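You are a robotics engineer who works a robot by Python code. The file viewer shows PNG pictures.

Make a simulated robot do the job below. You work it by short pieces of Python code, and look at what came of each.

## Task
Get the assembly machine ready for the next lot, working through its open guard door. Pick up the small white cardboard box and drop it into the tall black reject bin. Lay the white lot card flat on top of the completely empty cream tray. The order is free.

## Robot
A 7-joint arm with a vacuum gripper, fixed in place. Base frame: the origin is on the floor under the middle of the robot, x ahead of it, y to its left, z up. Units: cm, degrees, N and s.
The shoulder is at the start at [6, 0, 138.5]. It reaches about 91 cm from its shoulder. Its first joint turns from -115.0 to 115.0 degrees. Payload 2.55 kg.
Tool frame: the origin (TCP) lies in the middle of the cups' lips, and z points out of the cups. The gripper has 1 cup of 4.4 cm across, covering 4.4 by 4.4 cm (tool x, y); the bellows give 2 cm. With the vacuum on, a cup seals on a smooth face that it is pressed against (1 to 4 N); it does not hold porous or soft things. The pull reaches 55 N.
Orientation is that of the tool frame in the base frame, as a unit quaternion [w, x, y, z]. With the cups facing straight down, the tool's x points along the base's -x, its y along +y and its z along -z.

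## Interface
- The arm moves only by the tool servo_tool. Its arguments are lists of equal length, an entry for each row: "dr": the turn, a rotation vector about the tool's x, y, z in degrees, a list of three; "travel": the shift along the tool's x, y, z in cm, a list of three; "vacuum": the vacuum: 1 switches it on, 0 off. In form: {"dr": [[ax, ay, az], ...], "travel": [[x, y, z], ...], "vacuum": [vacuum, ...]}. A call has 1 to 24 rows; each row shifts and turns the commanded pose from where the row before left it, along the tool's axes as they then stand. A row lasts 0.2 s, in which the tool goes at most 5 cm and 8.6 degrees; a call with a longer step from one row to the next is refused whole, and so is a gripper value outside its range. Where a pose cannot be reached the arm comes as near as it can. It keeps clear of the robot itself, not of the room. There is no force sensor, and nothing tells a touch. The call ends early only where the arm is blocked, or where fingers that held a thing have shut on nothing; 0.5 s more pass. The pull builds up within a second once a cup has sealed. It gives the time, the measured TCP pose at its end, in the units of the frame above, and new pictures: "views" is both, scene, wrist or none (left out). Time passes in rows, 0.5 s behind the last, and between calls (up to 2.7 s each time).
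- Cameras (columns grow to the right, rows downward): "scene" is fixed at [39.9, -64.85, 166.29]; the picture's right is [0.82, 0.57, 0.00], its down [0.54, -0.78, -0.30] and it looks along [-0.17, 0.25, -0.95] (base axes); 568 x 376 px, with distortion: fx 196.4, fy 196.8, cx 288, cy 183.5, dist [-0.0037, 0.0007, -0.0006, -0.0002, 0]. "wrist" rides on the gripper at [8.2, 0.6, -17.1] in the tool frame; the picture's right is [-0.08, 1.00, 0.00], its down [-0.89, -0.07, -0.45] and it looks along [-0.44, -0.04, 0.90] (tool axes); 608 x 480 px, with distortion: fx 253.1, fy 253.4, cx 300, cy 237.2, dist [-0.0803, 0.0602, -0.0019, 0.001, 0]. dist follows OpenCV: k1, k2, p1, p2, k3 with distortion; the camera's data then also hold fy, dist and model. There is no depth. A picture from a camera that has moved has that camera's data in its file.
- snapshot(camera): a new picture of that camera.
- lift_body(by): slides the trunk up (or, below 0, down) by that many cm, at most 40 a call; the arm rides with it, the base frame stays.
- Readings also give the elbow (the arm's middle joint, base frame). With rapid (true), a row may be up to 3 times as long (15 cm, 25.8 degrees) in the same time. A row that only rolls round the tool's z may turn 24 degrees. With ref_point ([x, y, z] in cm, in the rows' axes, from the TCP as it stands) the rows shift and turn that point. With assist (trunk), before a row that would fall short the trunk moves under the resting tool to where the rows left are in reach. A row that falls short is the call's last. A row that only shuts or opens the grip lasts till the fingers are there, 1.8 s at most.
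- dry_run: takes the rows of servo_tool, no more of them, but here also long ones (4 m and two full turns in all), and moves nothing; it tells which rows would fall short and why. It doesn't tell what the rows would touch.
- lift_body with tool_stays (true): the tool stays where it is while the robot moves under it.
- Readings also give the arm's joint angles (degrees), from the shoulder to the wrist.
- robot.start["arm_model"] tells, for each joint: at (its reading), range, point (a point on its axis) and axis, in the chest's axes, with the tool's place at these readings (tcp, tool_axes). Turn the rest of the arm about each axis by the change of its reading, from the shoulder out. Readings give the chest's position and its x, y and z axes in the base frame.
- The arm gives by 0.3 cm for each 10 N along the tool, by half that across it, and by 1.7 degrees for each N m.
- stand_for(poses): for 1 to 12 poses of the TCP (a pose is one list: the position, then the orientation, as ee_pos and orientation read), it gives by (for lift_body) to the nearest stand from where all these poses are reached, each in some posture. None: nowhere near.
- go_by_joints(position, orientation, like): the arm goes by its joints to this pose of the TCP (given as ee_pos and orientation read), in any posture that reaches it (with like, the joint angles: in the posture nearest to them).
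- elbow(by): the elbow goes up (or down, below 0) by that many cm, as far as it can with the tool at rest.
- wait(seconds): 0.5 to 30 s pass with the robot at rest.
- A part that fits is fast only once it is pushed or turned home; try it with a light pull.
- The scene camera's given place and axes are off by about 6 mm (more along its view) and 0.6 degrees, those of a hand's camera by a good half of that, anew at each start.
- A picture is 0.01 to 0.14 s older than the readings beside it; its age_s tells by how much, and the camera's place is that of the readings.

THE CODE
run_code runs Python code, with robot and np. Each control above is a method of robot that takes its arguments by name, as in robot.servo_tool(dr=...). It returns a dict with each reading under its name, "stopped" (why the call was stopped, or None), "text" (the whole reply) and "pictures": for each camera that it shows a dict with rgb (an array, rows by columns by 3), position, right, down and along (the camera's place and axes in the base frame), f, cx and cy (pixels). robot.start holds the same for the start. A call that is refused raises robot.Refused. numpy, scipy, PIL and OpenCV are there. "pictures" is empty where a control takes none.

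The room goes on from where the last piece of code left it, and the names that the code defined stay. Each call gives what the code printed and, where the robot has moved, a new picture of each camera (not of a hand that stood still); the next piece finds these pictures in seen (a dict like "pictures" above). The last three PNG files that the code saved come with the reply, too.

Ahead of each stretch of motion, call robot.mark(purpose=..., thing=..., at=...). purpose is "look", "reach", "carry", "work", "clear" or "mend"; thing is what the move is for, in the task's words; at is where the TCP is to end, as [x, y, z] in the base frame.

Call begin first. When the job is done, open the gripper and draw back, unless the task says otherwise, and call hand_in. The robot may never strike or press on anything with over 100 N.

Request:
begin()

```text
The code runs in /workdir/runs/start0.
time_s: 0.0
ee_pos: [12.77, -29.86, 127.56]
orientation: [0.0, 0.0, 1.0, 0.0]
joint angles: [77.1, 1.6, -6.3, 129.8, 0.0, 54.9, -77.2]
elbow: [6.48, -2.98, 170.31]
trunk travel left (down, up): [-93.7, 5.3]
chest position: [0.08, 0.02, 138.45]
chest axes: [[1.0, 0.0004, 0.0005], [-0.0004, 1.0, -0.0002], [-0.0005, 0.0002, 1.0]]
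at 0 s; pictures: scene, wrist
```

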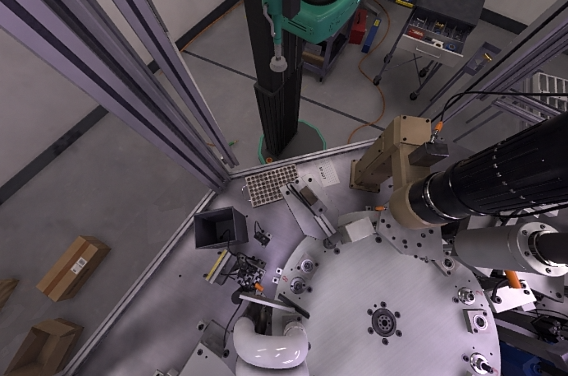

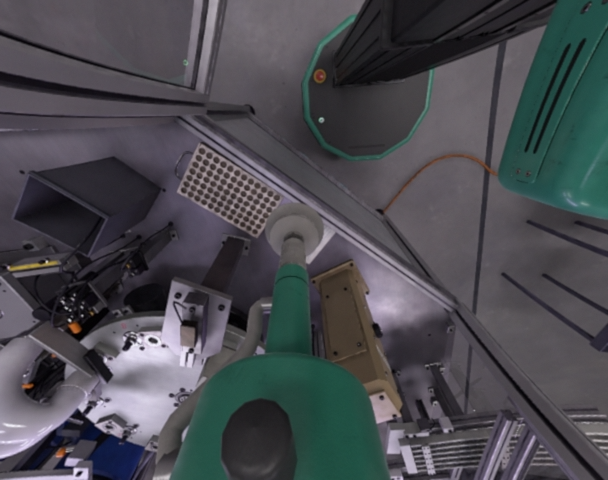

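```python
from PIL import Image
import cv2
st=robot.start
for k,v in st.items():
    if k!='pictures': print(k, v)
for k,p in st['pictures'].items():
    print(k,{a:b for a,b in p.items() if a!='rgb'})
def save(rgb,name,box=None,s=3):
    im=Image.fromarray(np.asarray(rgb).astype('uint8'))
    if box: im=im.crop(box)
    im=im.resize((int(im.width*s),int(im.height*s)),Image.BICUBIC); im.save(name)
save(st['pictures']['scene']['rgb'],'s.png',s=3)
save(st['pictures']['scene']['rgb'],'s2.png',box=(180,130,420,300),s=6)
save(st['pictures']['wrist']['rgb'],'w.png',s=2.5)
```

```text
stopped None
text time_s: 0.0
ee_pos: [12.77, -29.86, 127.56]
orientation: [0.0, 0.0, 1.0, 0.0]
joint angles: [77.1, 1.6, -6.3, 129.8, 0.0, 54.9, -77.2]
elbow: [6.48, -2.98, 170.31]
trunk travel left (down, up): [-93.7, 5.3]
chest position: [0.08, 0.02, 138.45]
chest axes: [[1.0, 0.0004, 0.0005], [-0.0004, 1.0, -0.0002], [-0.0005, 0.0002, 1.0]]
time_s 0.0
ee_pos [12.77, -29.86, 127.56]
orientation [0.0, 0.0, 1.0, 0.0]
joint angles [77.1, 1.6, -6.3, 129.8, 0.0, 54.9, -77.2]
elbow [6.48, -2.98, 170.31]
trunk travel left (down, up) [-93.7, 5.3]
chest position [0.08, 0.02, 138.45]
chest axes [[1.0, 0.0004, 0.0005], [-0.0004, 1.0, -0.0002], [-0.0005, 0.0002, 1.0]]
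arm_model {'at': [77.13, 1.62, -6.35, 129.85, 0.0, 54.88, -77.16], 'range': [[-112.0, 112.0], [-18.0, 155.0], [-26.0, 95.0], [2.0, 147.0], [-164.0, 164.0], [-115.0, 55.0], [-172.0, 172.0]], 'point': [[6.07, -0.03, -9.98], [6.07, -0.03, 0.02], [6.18, -0.47, 15.7], [6.7, -2.69, 31.63], [9.0, -12.76, 28.72], [12.91, -29.91, 16.35], [12.9, -29.9, 9.35]], 'axis': [[-0.0005, 0.0002, -1.0], [0.9749, 0.2227, -0.0005], [0.9749, 0.2227, -0.0005], [0.9749, 0.2227, -0.0005], [0.1819, -0.7972, -0.5756], [0.9749, 0.2227, -0.0004], [-0.0005, 0.0003, -1.0]], 'slides': [False, False, False, False, False, False, False], 'tcp': [12.89, -29.9, -10.95], 'tool_axes': [[-1.0, -0.0004, 0.0005], [-0.0004, 1.0, 0.0003], [-0.0005, 0.0003, -1.0]]}
scene {'position': array([ 39.9 , -64.85, 166.29]), 'right': array([0.8212, 0.5707, 0.    ]), 'down': array([ 0.5438, -0.7824, -0.3036]), 'along': array([-0.1733,  0.2493, -0.9528]), 'f': 196.4, 'cx': 288.0, 'cy': 183.5, 'fy': 196.8, 'dist': array([-0.0037,  0.0007, -0.0006, -0.0002,  0.    ]), 'model': 'radial', 'age_s': 0.039}
wrist {'position': array([  4.48, -29.07, 144.71]), 'right': array([ 7.790e-02,  9.969e-01, -1.000e-04]), 'down': array([ 0.8919, -0.0696,  0.4469]), 'along': array([ 0.4455, -0.0349, -0.8946]), 'f': 253.1, 'cx': 300.0, 'cy': 237.2, 'fy': 253.4, 'dist': array([-0.0803,  0.0602, -0.0019,  0.001 ,  0.    ]), 'model': 'radial', 'age_s': 0.016}
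at 0 s; pictures: s.png, s2.png, w.png
```

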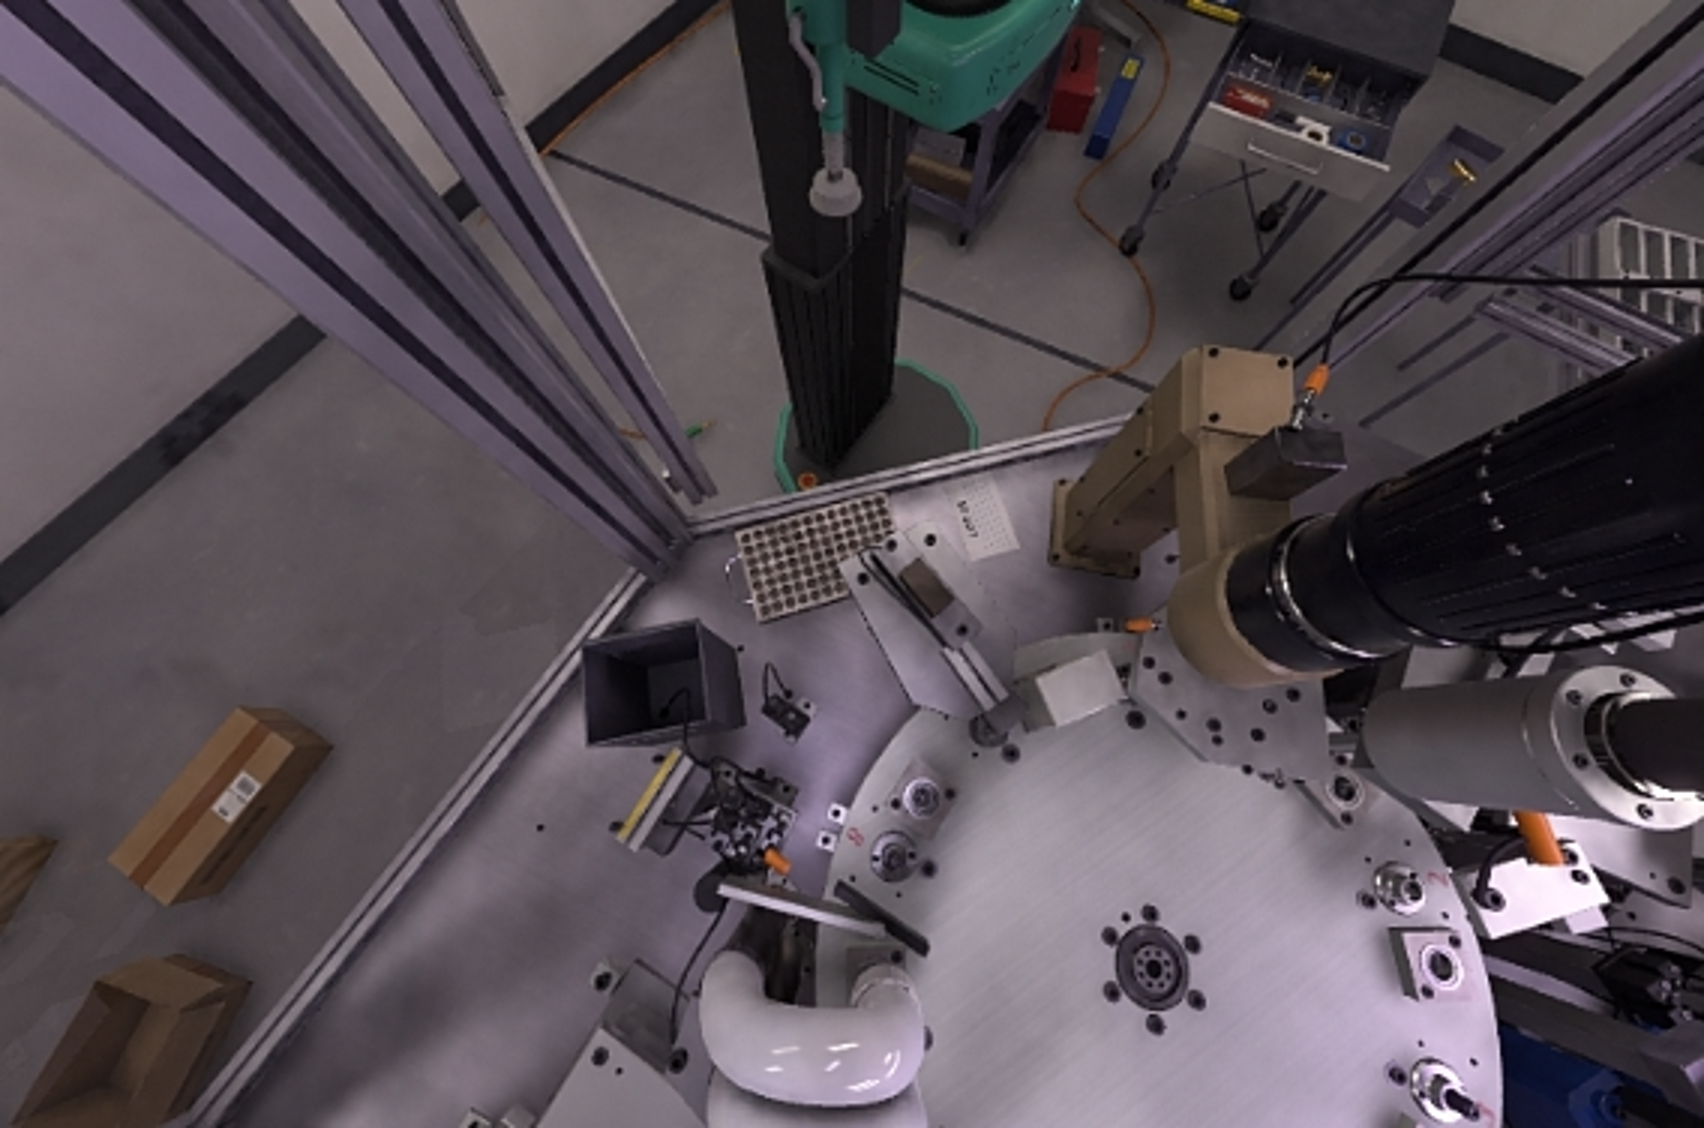

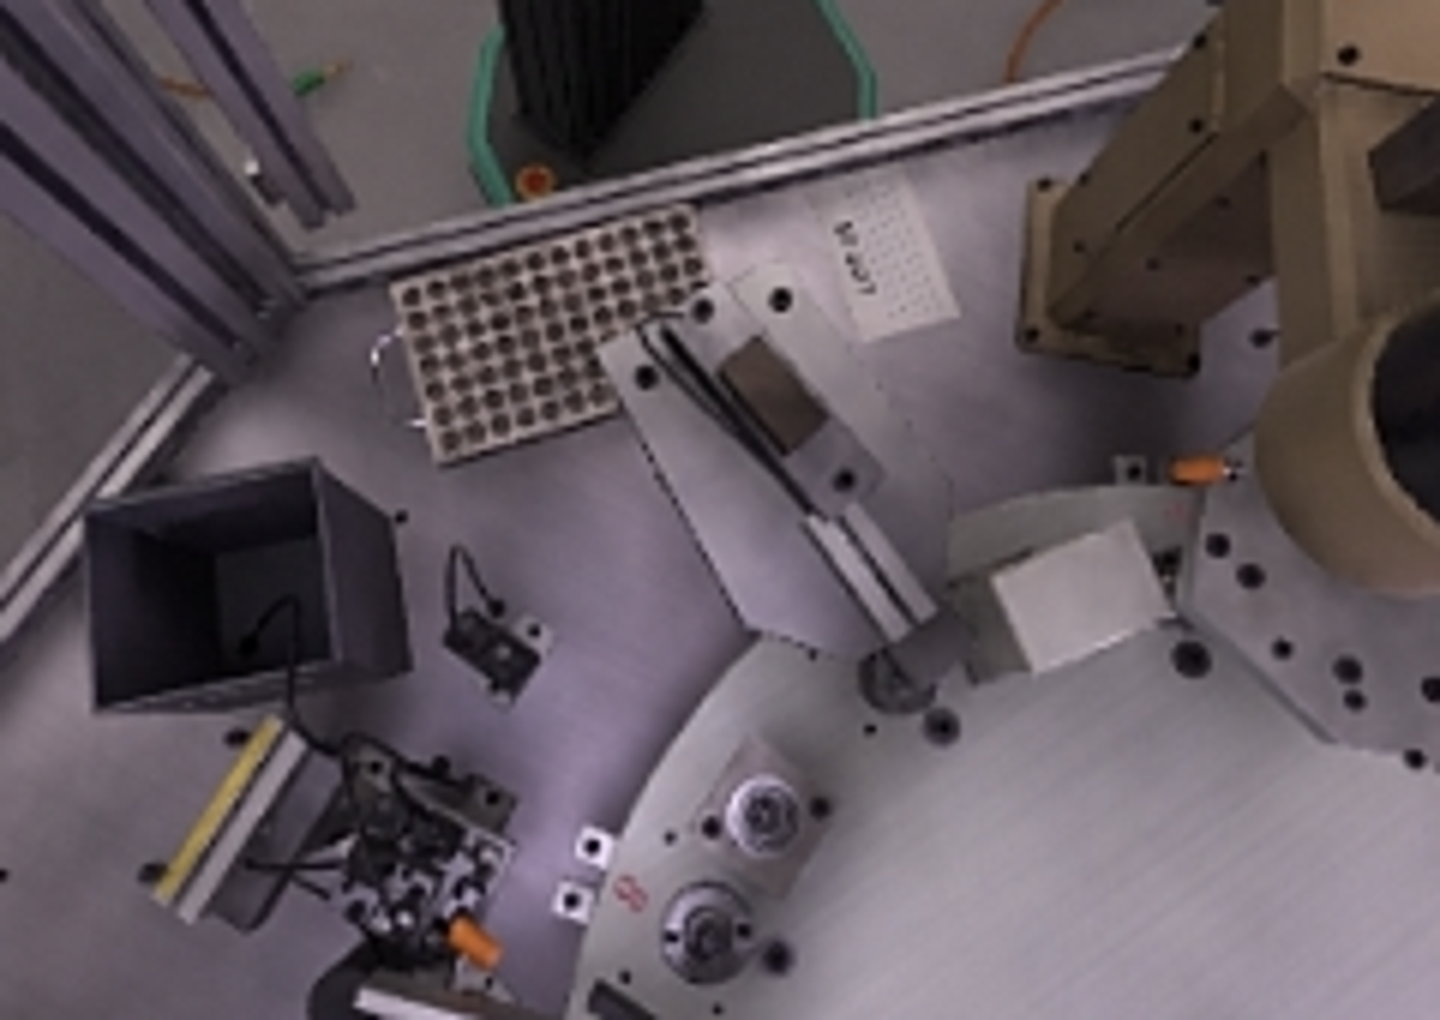

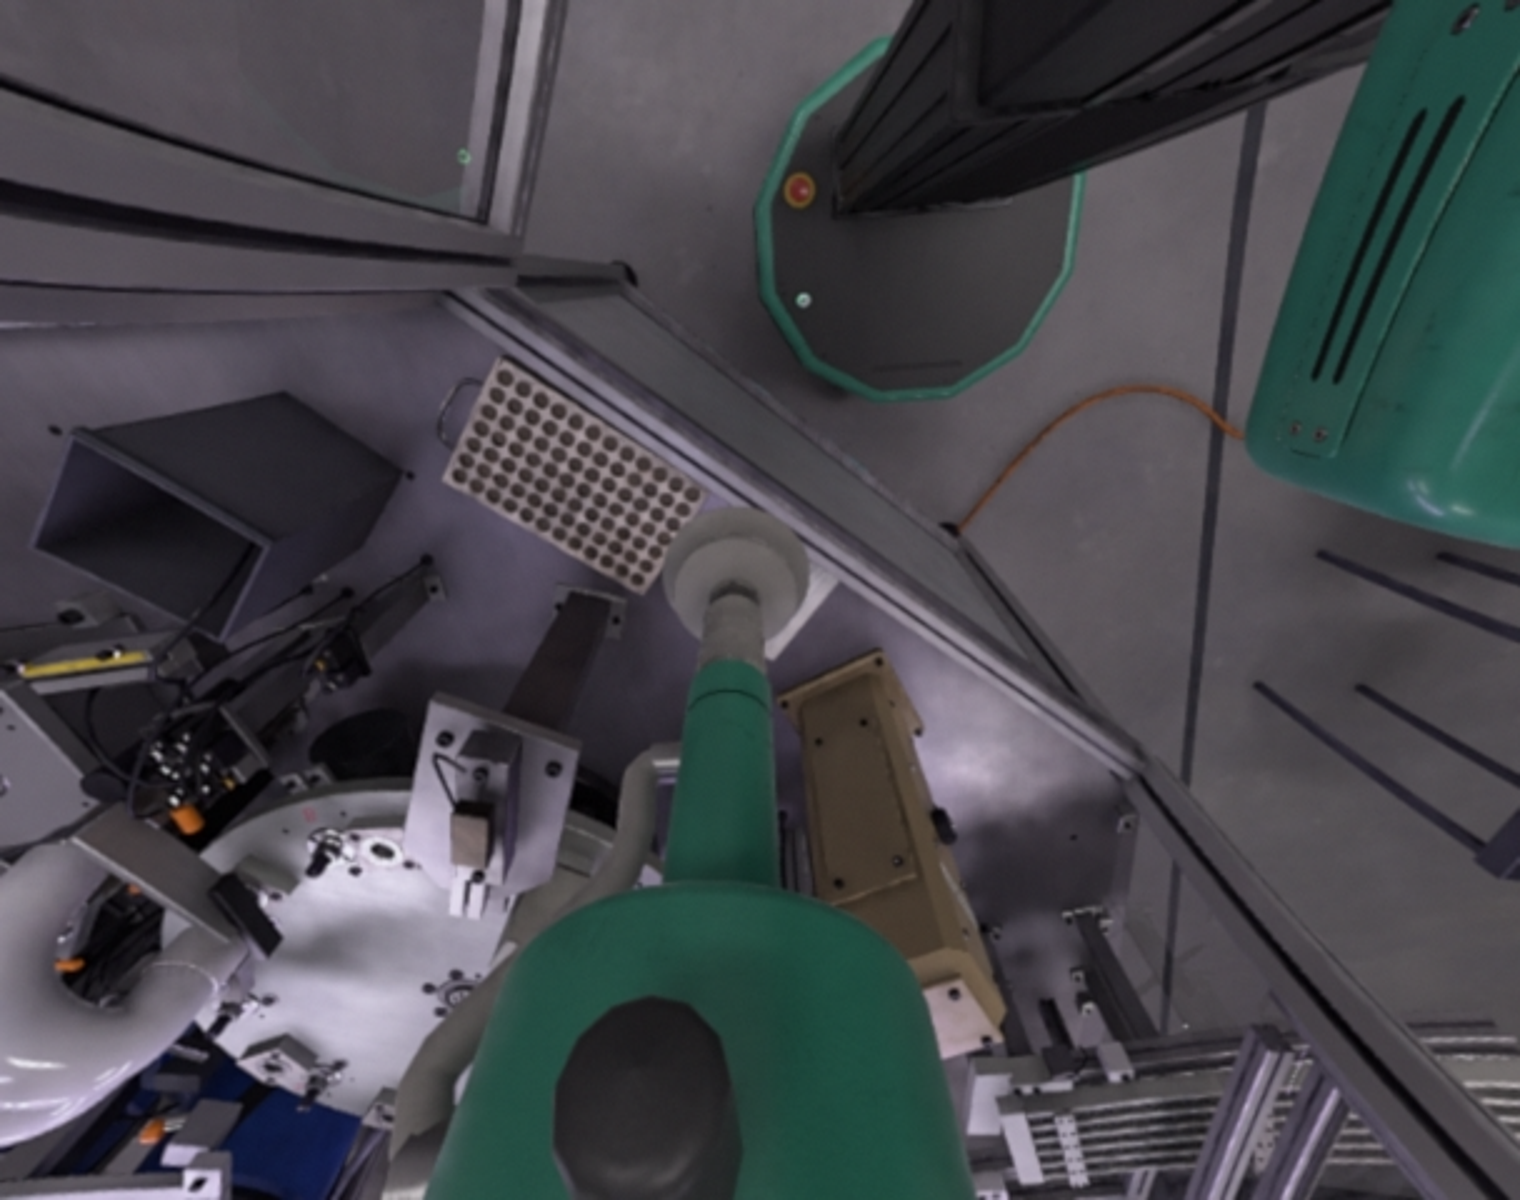

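```python
def K(p): return np.array([[p['f'],0,p['cx']],[0,p.get('fy',p['f']),p['cy']],[0,0,1.]])
def Rm(p): return np.array([p['right'],p['down'],p['along']]).T
def ray(p,uv):
    n=cv2.undistortPointsIter(np.array([[uv]],float),K(p),np.array(p['dist'],float),None,None,(3,100,1e-9))[0,0]
    d=Rm(p)@np.array([n[0],n[1],1]); return np.array(p['position'],float),d/np.linalg.norm(d)
def proj(p,X):
    X=np.atleast_2d(np.array(X,float)); c=(X-p['position'])@Rm(p)
    return cv2.projectPoints(c,np.zeros(3),np.zeros(3),K(p),np.array(p['dist'],float))[0][:,0]
def tri(*obs):
    A=np.zeros((3,3));b=np.zeros(3)
    for p,uv in obs:
        o,d=ray(p,uv);M=np.eye(3)-np.outer(d,d);A+=M;b+=M@o
    X=np.linalg.solve(A,b)
    return X.round(2),[ (proj(p,X)[0]-uv).round(1).tolist() for p,uv in obs]
def onz(p,uv,z):
    o,d=ray(p,uv);return (o+d*(z-o[2])/d[2]).round(2)
S0=st['pictures']['scene'];W0=st['pictures']['wrist']
s2=lambda u,v:np.array([u/6+180-.5,v/6+130-.5]); w=lambda u,v:np.array([u/2.5-.5,v/2.5-.5]); s3=lambda u,v:np.array([u/3-.5,v/3-.5])
for n,a,b in [('trayA',s2(388,281),w(502,356)),('trayB',s2(694,203),w(707,490)),('trayC',s2(440,463),w(443,482)),
 ('bin1',s2(85,512),w(75,430)),('bin2',s2(318,458),w(270,543)),('bin3',s2(335,672),w(220,640)),('bin4',s2(95,712),w(33,547)),
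 ('estop',s2(536,182),w(799,190)),('bolt deck',s2(401,517),w(409,475)),
 ('plate bolt1',s2(646,376),w(445,738)),('plate bolt2',s2(780,299),w(553,768)),
 ('tan foot1',s2(1045,184),w(878,661)),('tan foot2',s2(1031,334),w(785,705)),('tan top',s3(1213,352),w(954,993)),('tan top',s3(1285,362),w(989,1040)),
 ('card corner',s2(960,316),w(772,659)),
 ]:
    print(n,tri((S0,a),(W0,b)))
print(proj(S0,st['ee_pos']),proj(W0,st['ee_pos']))
```

```text
trayA (array([  8.2 , -51.81,  86.16]), [[0.9, -0.0], [-1.6, -1.3]])
trayB (array([ 22.41, -34.55,  86.04]), [[-0.6, 0.1], [0.8, 0.6]])
trayC (array([ 19.2 , -60.3 ,  86.04]), [[0.3, -0.0], [-0.5, -0.4]])
bin1 (array([  9.72, -74.2 , 103.15]), [[0.6, 0.0], [-1.6, -0.8]])
bin2 (array([ 18.16, -64.86, 103.64]), [[0.3, -0.0], [-0.5, -0.3]])
bin3 (array([ 25.92, -72.89, 103.08]), [[0.7, -0.0], [-1.1, -0.5]])
bin4 (array([ 17.32, -81.28, 103.47]), [[0.9, -0.0], [-2.3, -0.8]])
estop (array([ -8.65, -20.61,  26.08]), [[0.4, -0.1], [-0.6, -0.6]])
bolt deck (array([ 18.75, -64.74,  83.85]), [[0.4, -0.0], [-0.5, -0.4]])
plate bolt1 (array([ 31.06, -52.59, 110.5 ]), [[-0.1, 0.0], [0.1, 0.0]])
plate bolt2 (array([ 34.27, -45.53, 110.48]), [[-0.2, 0.1], [0.3, 0.2]])
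tan foot1 (array([ 43.14, -18.06,  85.77]), [[-0.0, 0.0], [0.0, 0.0]])
tan foot2 (array([ 48.1 , -28.74,  85.79]), [[0.3, -0.2], [-0.4, -0.3]])
tan top (array([ 46.74, -19.03, 120.43]), [[-0.3, 0.3], [0.5, 0.5]])
tan top (array([ 52.62, -16.17, 120.34]), [[-0.3, 0.3], [0.5, 0.5]])
card corner (array([ 43.24, -29.74,  83.71]), [[-0.0, -0.0], [0.0, -0.0]])
[[278.9740743   64.75366903]] [[298.1406543  234.33530568]]
at 0 s; pictures: none, as the robot has not moved
```

```python
def multi(cam,n=6):
    ps=[robot.snapshot(camera=cam) for i in range(n)]
    ps=[p['pictures'][cam] for p in ps]
    p=dict(ps[0]);p['rgb']=np.mean([q['rgb'] for q in ps],0);return p
S=multi('scene');W=multi('wrist')
def gam(r,g=0.7): return 255*(np.asarray(r)/255.)**g
save(gam(S['rgb']),'a.png',box=(300,170,420,270),s=12)
save(gam(S['rgb']),'b.png',box=(368,40,568,376),s=4)
save(gam(W['rgb']),'c.png',box=(60,260,300,480),s=6)
```

```text
at 0 s; pictures: a.png, b.png, c.png
```

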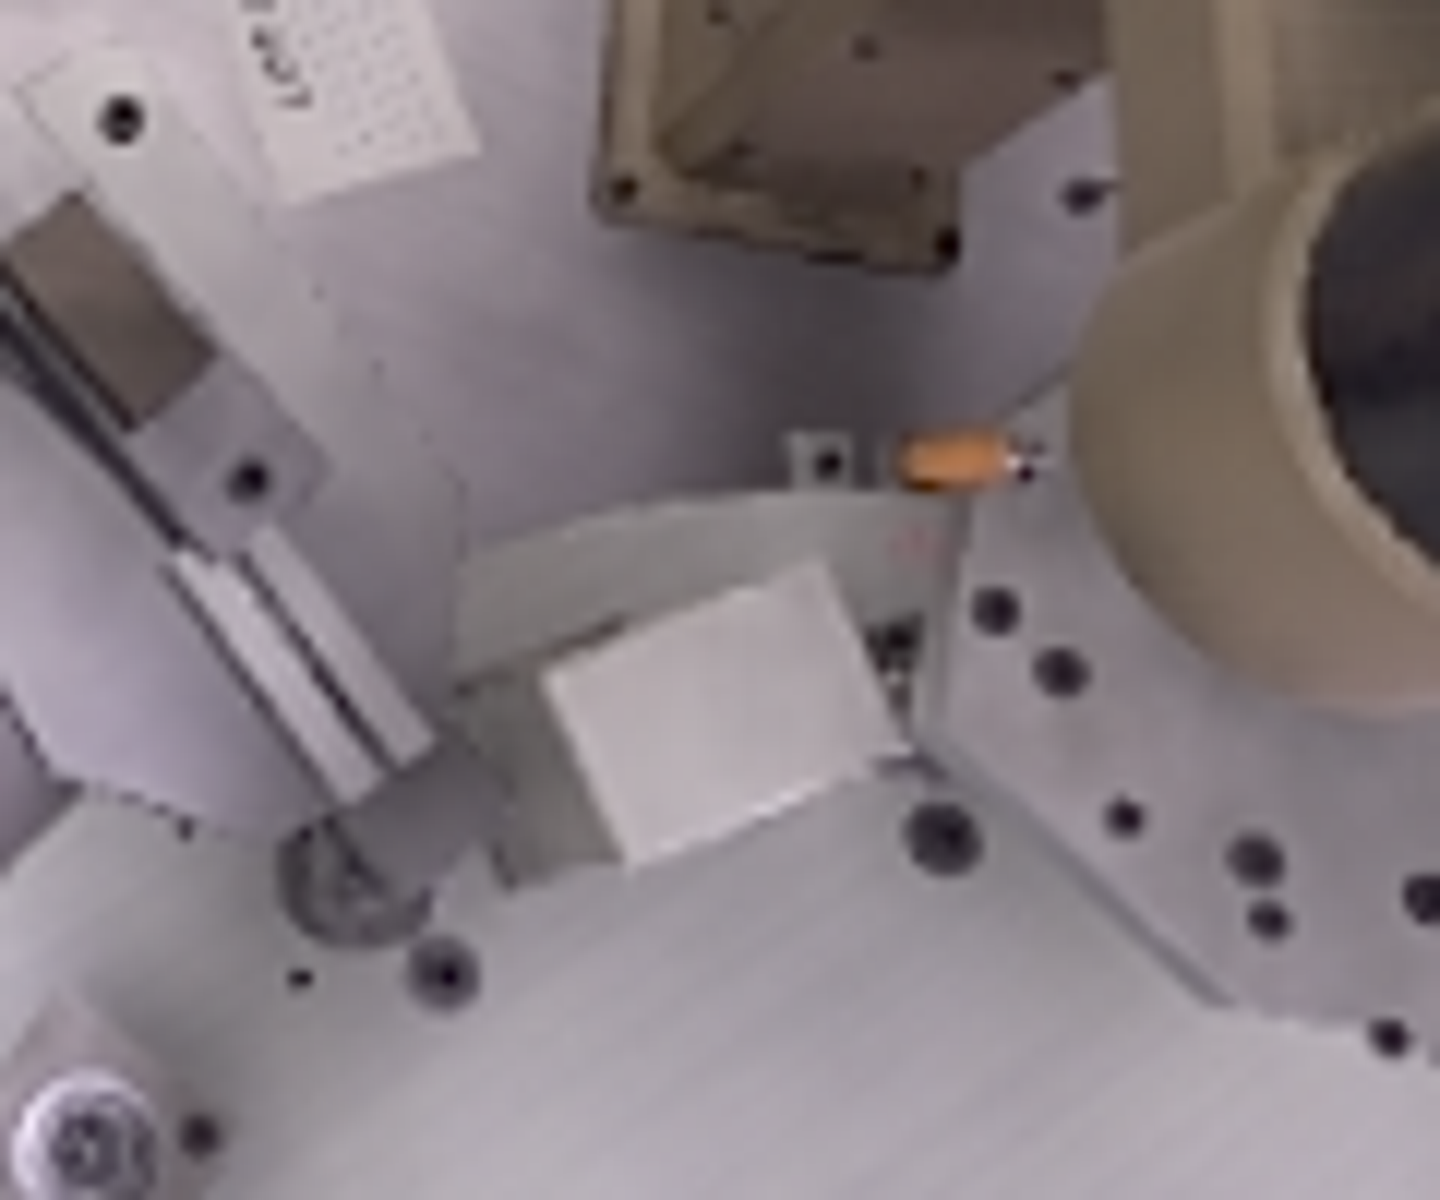

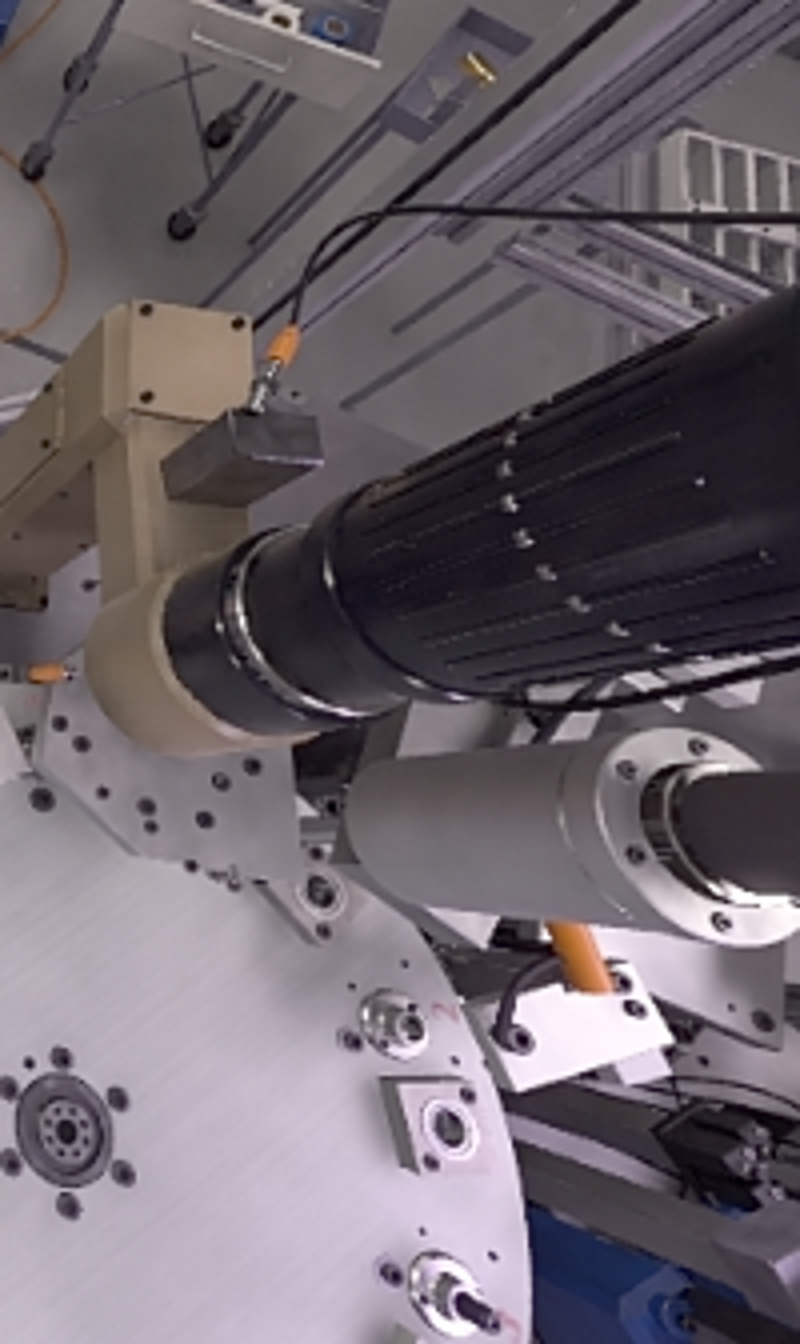

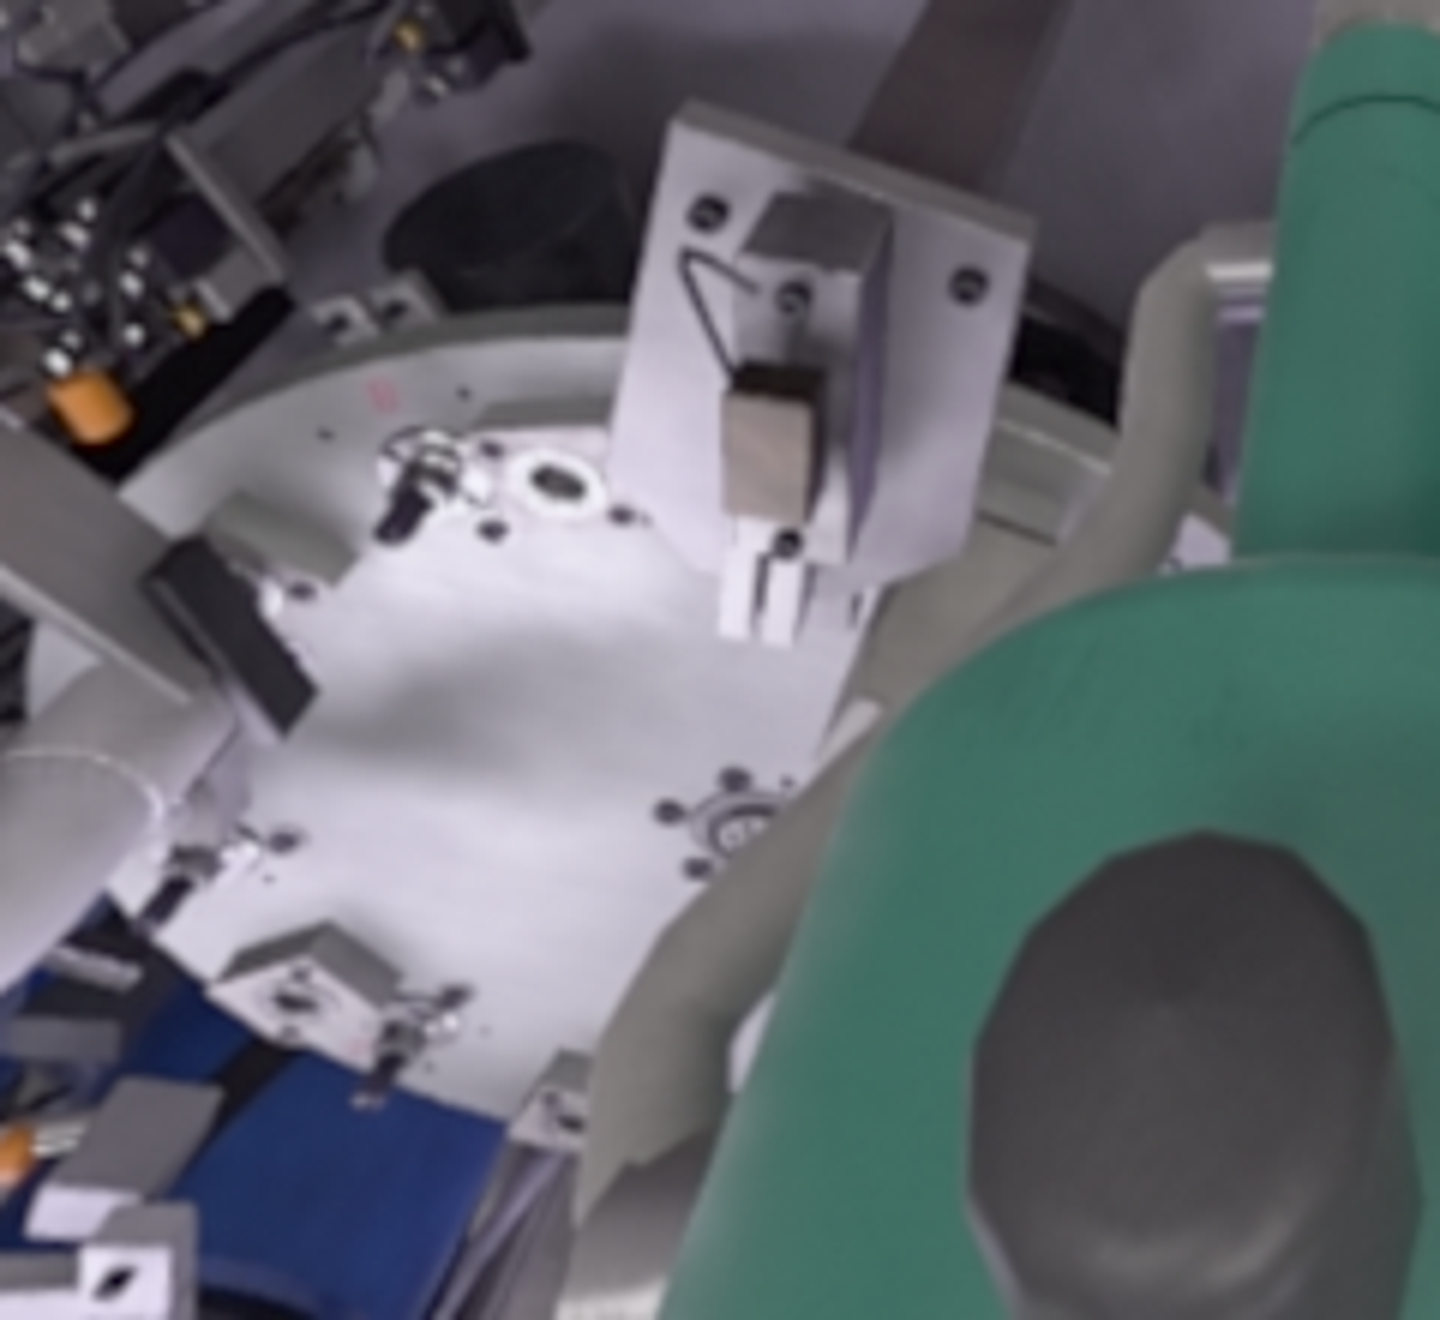

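```python
a_=lambda u,v:np.array([u/12+300-.5,v/12+170-.5]); c_=lambda u,v:np.array([u/6+60-.5,v/6+260-.5]); b_=lambda u,v:np.array([u/4+368-.5,v/4+40-.5])
for n,a,b in [('8',s2(628,893),c_(383,395)),('dialbolt',s2(778,957),c_(492,528)),('nest',s2(762,815),c_(560,483)),
 ('brown1',a_(80,192),c_(812,405)),('brown2',a_(220,352),c_(805,520)),('brown3',a_(135,432),c_(727,514)),('bolt',a_(249,478),c_(789,543)),
 ('white1',a_(435,738),c_(797,643)),('white2',a_(345,803),c_(720,636)),('plateC',s2(598,345),c_(673,120)),('plateC2',s2(768,255),c_(1030,243)),
 ('center',s3(1153,967),c_(755,838))]:
    print(n,tri((S0,a),(W0,b)))
for z in (100,103,106,109):
    print(z,[onz(S0,a_(*q),z) for q in [(541,672),(818,561),(912,750),(632,866)]])
print('card',[onz(S0,s2(*q),84) for q in [(810,198),(905,172),(960,316),(865,343)]])
print('rail',[onz(S0,s2(*q),87) for q in [(300,270),(1180,48)]],[onz(W0,w(*q),87) for q in [(470,288),(1140,760)]])
```

```text
8 (array([ 44.16, -72.71, 103.62]), [[0.4, -0.1], [-0.5, -0.3]])
dialbolt (array([ 51.52, -70.99, 103.76]), [[-0.1, 0.0], [0.1, 0.0]])
nest (array([ 47.39, -66.02, 105.29]), [[0.5, -0.1], [-0.6, -0.4]])
brown1 (array([ 34.88, -48.97, 114.51]), [[-0.3, 0.1], [0.4, 0.2]])
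brown2 (array([ 39.47, -50.4 , 114.55]), [[-0.6, 0.2], [0.8, 0.5]])
brown3 (array([ 39.02, -52.84, 114.46]), [[0.2, -0.0], [-0.2, -0.2]])
bolt (array([ 41.64, -52.07, 113.42]), [[-0.1, 0.0], [0.1, 0.1]])
white1 (array([ 48.26, -54.31, 111.94]), [[-0.0, 0.0], [0.1, 0.0]])
white2 (array([ 47.34, -56.65, 112.2 ]), [[0.2, -0.1], [-0.3, -0.2]])
plateC (array([ 28.07, -52.68, 110.25]), [[-0.5, 0.1], [0.8, 0.4]])
plateC2 (array([ 32.68, -43.59, 110.39]), [[0.9, -0.3], [-1.3, -0.9]])
center (array([ 72.52, -66.21, 103.95]), [[-0.6, 0.1], [0.5, 0.3]])
100 [array([ 51.61, -48.78, 100.  ]), array([ 56.47, -41.69, 100.  ]), array([ 61.02, -44.81, 100.  ]), array([ 56.2 , -51.86, 100.  ])]
103 [array([ 51.08, -49.51, 103.  ]), array([ 55.72, -42.73, 103.  ]), array([ 60.06, -45.72, 103.  ]), array([ 55.46, -52.44, 103.  ])]
106 [array([ 50.55, -50.23, 106.  ]), array([ 54.97, -43.78, 106.  ]), array([ 59.11, -46.62, 106.  ]), array([ 54.72, -53.03, 106.  ])]
109 [array([ 50.02, -50.96, 109.  ]), array([ 54.22, -44.83, 109.  ]), array([ 58.15, -47.53, 109.  ]), array([ 53.98, -53.62, 109.  ])]
card [array([ 29.13, -28.21,  84.  ]), array([ 33.93, -22.25,  84.  ]), array([ 43.23, -29.86,  84.  ]), array([ 38.58, -35.6 ,  84.  ])]
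rail [array([  2.51, -55.14,  87.  ]), array([46.06, -2.93, 87.  ])] [array([  2.9 , -52.59,  87.  ]), array([59.21, 13.67, 87.  ])]
at 0 s; pictures: none, as the robot has not moved
```

```python
from scipy.spatial.transform import Rotation as Rot
def q2R(q): return Rot.from_quat([q[1],q[2],q[3],q[0]])
def R2q(R):
    q=R.as_quat(); return [float(q[3]),float(q[0]),float(q[1]),float(q[2])]
DOWN=q2R([0,0,1,0])
def ori(yaw,lean=0,az=0):
    ax=np.array([np.sin(np.radians(az)),-np.cos(np.radians(az)),0])
    return Rot.from_rotvec(ax*np.radians(lean))*Rot.from_euler('z',yaw,degrees=True)*DOWN
print(ori(0,10,0).apply([0,0,1]))
for n,p,R in [('card',[36.2,-29,84],ori(-20)),('tray',[20.8,-47.4,86],ori(-40)),('bin',[17.8,-73.3,112],ori(-60))]+[('box%d'%l,[54,-49.3,110],ori(-45,l,-46)) for l in (0,5,10,15,20)]+[('bin%d'%l,[17.8,-73.3,112],ori(-60,l,-81)) for l in (10,20,30,40)]:
    r=robot.stand_for(poses=[list(p)+R2q(R)]);print(n,r['text'])
im=cv2.resize(gam(W['rgb']).astype('uint8')[300:440,160:300],None,fx=10,fy=10,interpolation=cv2.INTER_CUBIC)
for z,c in ((106,(255,0,0)),(110,(0,255,0)),(114,(0,0,255))):
    P=proj(W0,[onz(S0,a_(*q),z) for q in [(541,672),(818,561),(912,750),(632,866)]])
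    cv2.polylines(im,[((P+.5-[160,300])*10).astype('int32')],True,c,1)
Image.fromarray(im).save('a.png')
save(gam(S['rgb']),'b.png',box=(60,190,330,376),s=5)
save(gam(W['rgb']),'c.png',box=(300,240,608,480),s=5)
```

```text
[ 0.17364818  0.         -0.98480775]
card by: 0.0
tray by: -20.0
bin by: None
box0 by: None
box5 by: None
box10 by: None
box15 by: None
box20 by: 0.0
bin10 by: None
bin20 by: None
bin30 by: None
bin40 by: 0.0
at 0 s; pictures: scene, wrist, a.png, b.png, c.png
```

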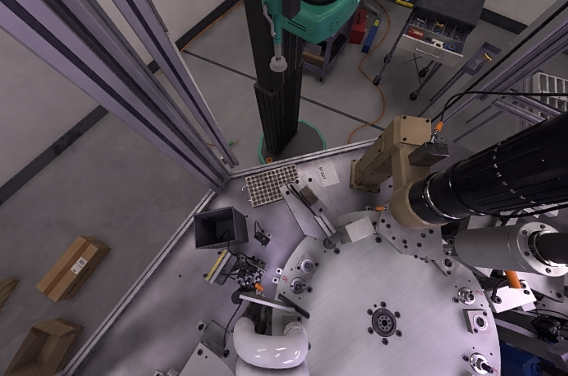

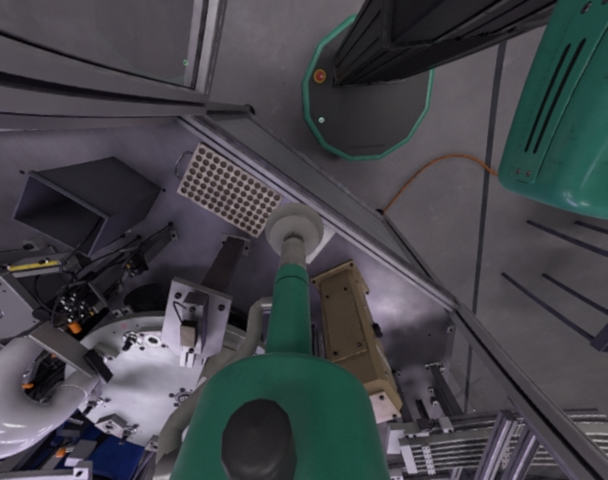

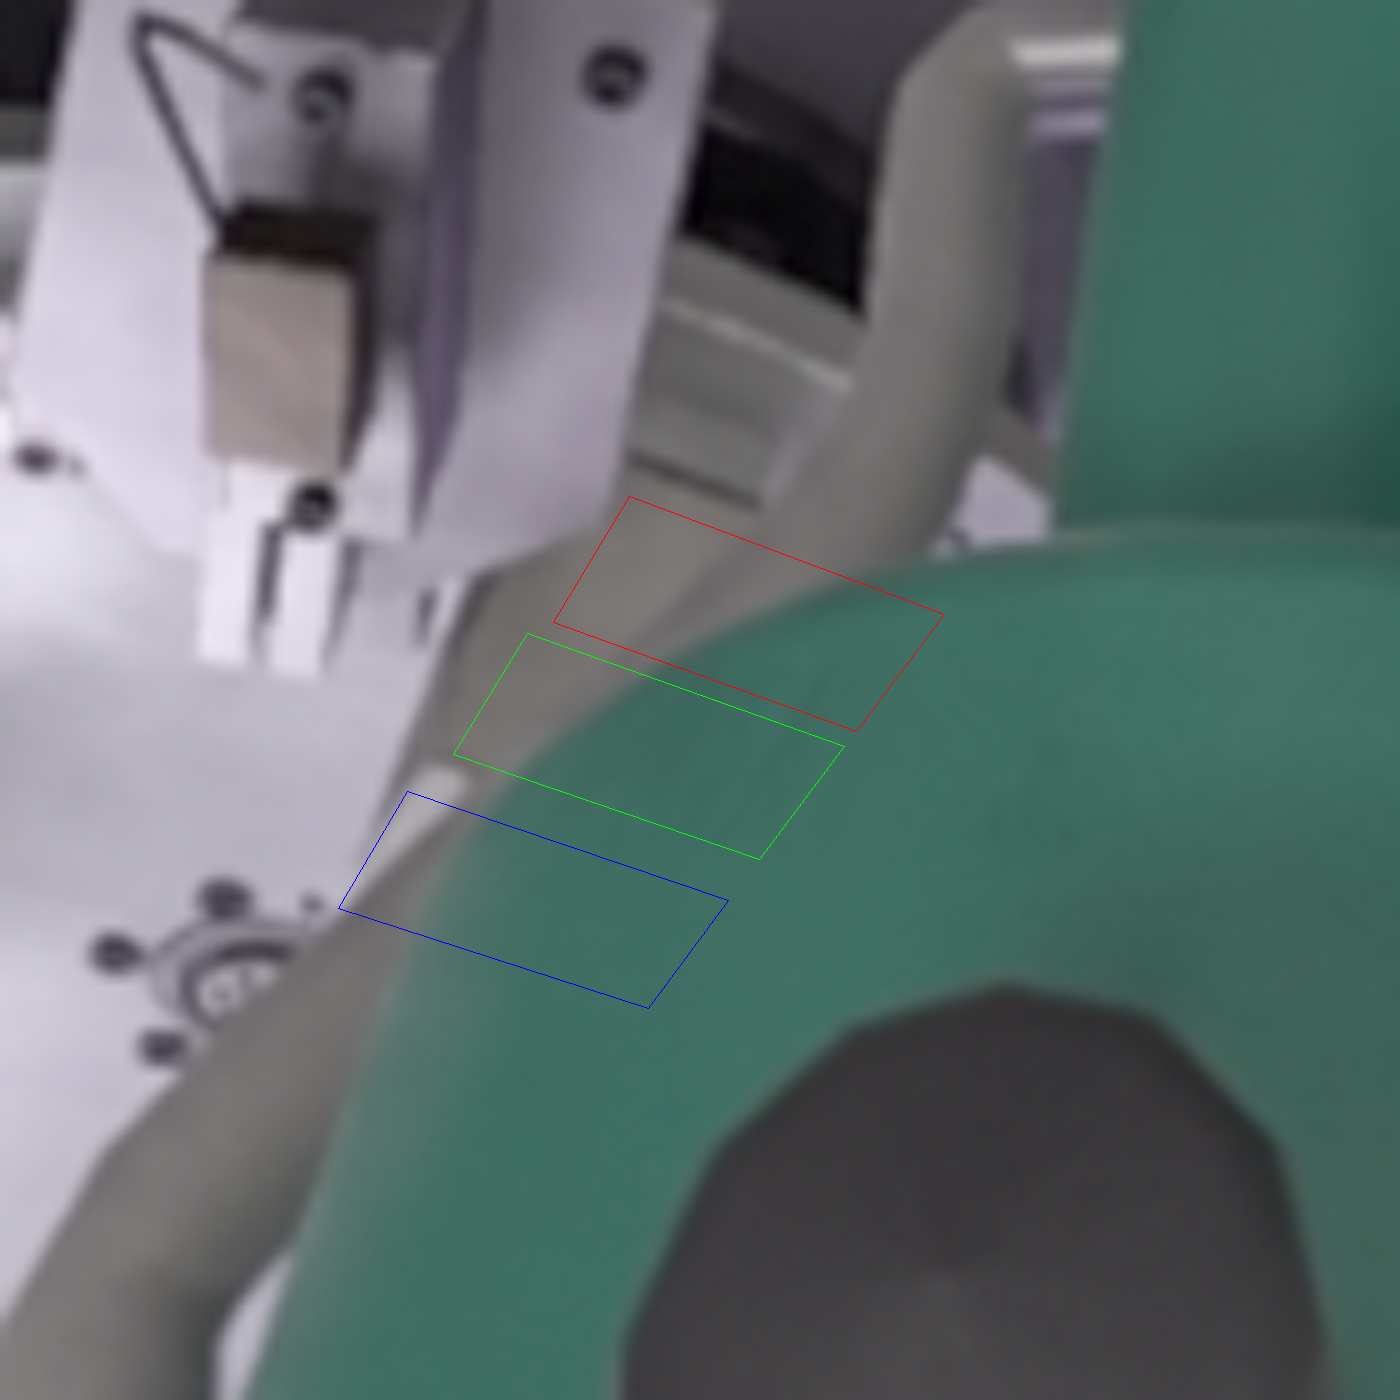

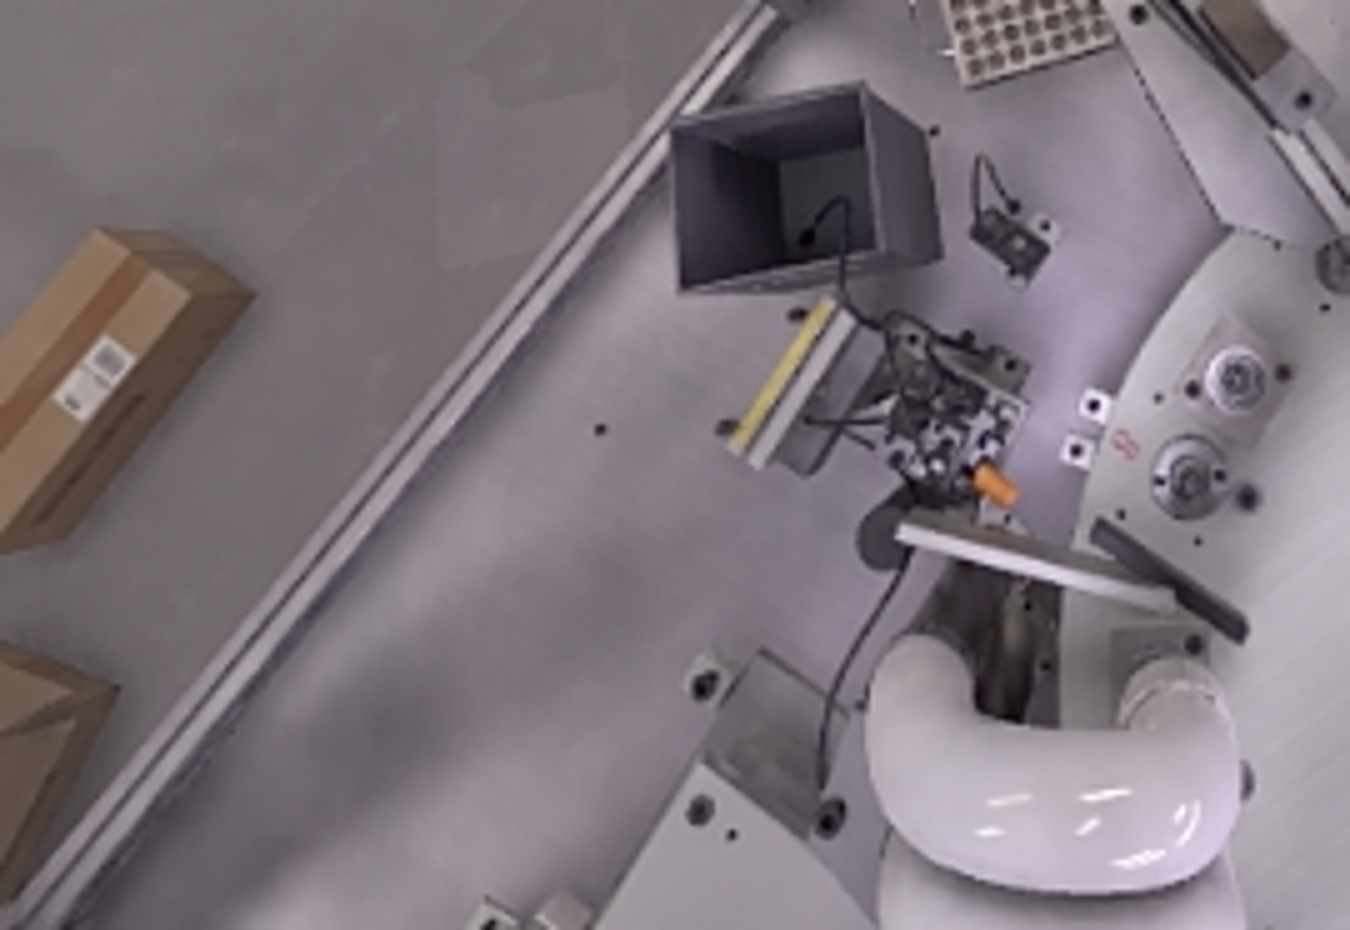

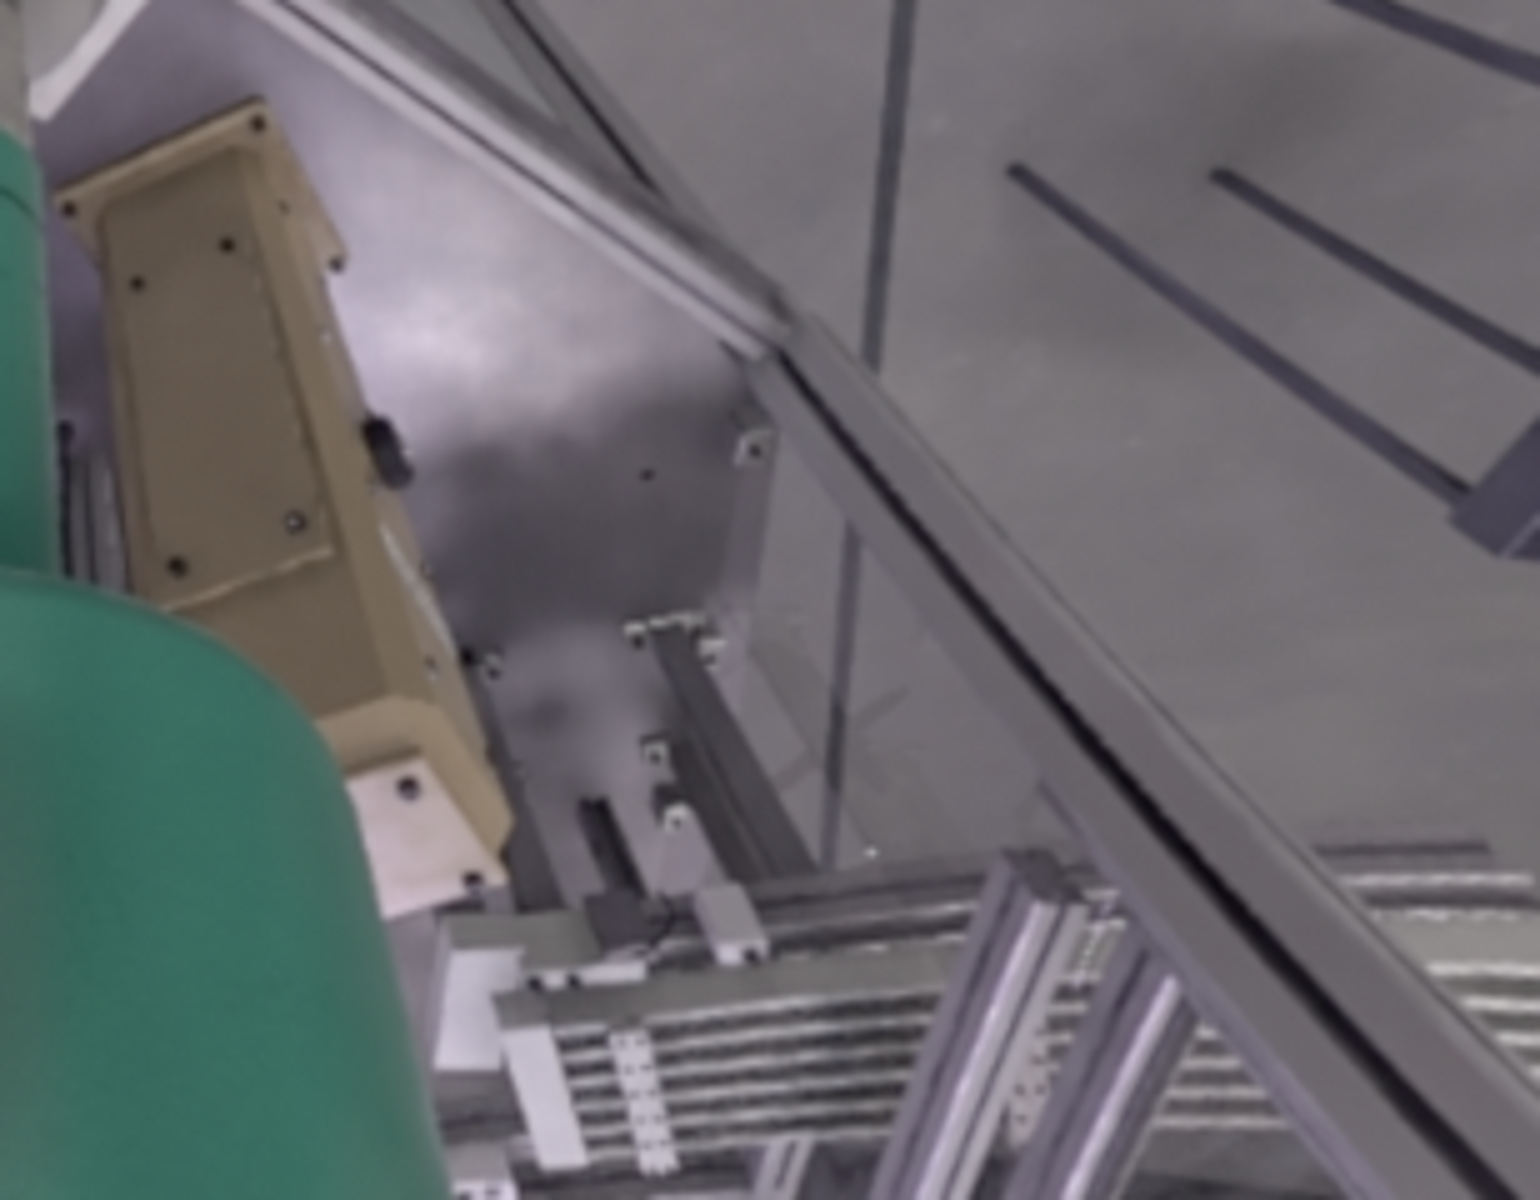

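```python
AM=st['arm_model']
def fk(j,chest=(0.08,0.02,138.45)):
    R=Rot.identity();t=np.zeros(3);pts=[]
    for i in range(7):
        p=np.array(AM['point'][i]);a=np.array(AM['axis'][i]);a=a/np.linalg.norm(a)
        pts.append(R.apply(p)+t)
        r=Rot.from_rotvec(a*np.radians(j[i]-AM['at'][i]))
        t=t+R.apply(p-r.apply(p));R=R*r
    pts.append(R.apply(AM['tcp'])+t)
    return np.array(pts)+chest,R*Rot.from_matrix(np.array(AM['tool_axes']).T)
cur=dict(p=np.array(st['ee_pos']),R=q2R(st['orientation']))
def rows(poses,vac,p=None,R=None):
    p=cur['p'] if p is None else p;R=cur['R'] if R is None else R
    dr=[];tr=[]
    for P,Q in poses:
        tr.append(R.inv().apply(np.array(P)-p).tolist());dr.append((R.inv()*Q).as_rotvec(degrees=True).tolist());p=np.array(P,float);R=Q
    return dict(dr=dr,travel=tr,vacuum=list(vac) if hasattr(vac,'__len__') else [vac]*len(dr))
r=robot.dry_run(**rows([([33,-29,115],ori(-25)),([36.2,-29,95],ori(-39)),([36.2,-29,83.5],ori(-39)),([34,-31,93],ori(-39)),([20.8,-47.4,93],ori(-39)),([20.8,-47.4,85.5],ori(-39))],0))
print(r['text'])
# gripper profile from wrist silhouettes
def dist_axis(p,uv,P,R):
    o,d=ray(p,uv);o=R.inv().apply(o-P);d=R.inv().apply(d)
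    t=-(o[:2]@d[:2])/(d[:2]@d[:2]);X=o+t*d;return np.hypot(*X[:2]).round(2),X.round(1)
for q in [(663,575),(809,575),(700,650),(766,650),(685,720),(772,720),(666,870),(779,870),(520,945),(895,940),(470,1070),(945,1070),(430,1190),(972,1190)]:
    print(q,dist_axis(W0,w(*q),cur['p'],cur['R']))
save(gam(S['rgb']),'a.png',box=(240,0,380,90),s=10)
```

```text
every row is in reach
(663, 575) (np.float64(2.5), array([ 1. , -2.3, -0.8]))
(809, 575) (np.float64(1.91), array([ 0.3,  1.9, -0. ]))
(700, 650) (np.float64(1.13), array([ 0.3, -1.1, -3.9]))
(766, 650) (np.float64(0.51), array([-0. ,  0.5, -3.6]))
(685, 720) (np.float64(1.24), array([ 0.3, -1.2, -6.7]))
(772, 720) (np.float64(0.58), array([-0. ,  0.6, -6.5]))
(666, 870) (np.float64(1.2), array([  0.3,  -1.2, -10.4]))
(779, 870) (np.float64(0.58), array([ -0. ,   0.6, -10.3]))
(520, 945) (np.float64(2.91), array([  1.3,  -2.6, -12.3]))
(895, 940) (np.float64(2.12), array([  0.3,   2.1, -11.8]))
(470, 1070) (np.float64(2.98), array([  1.3,  -2.7, -13.7]))
(945, 1070) (np.float64(2.35), array([  0.4,   2.3, -13.4]))
(430, 1190) (np.float64(2.94), array([  1.3,  -2.6, -14.6]))
(972, 1190) (np.float64(2.32), array([  0.4,   2.3, -14.4]))
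at 0 s; pictures: scene, wrist, a.png
```

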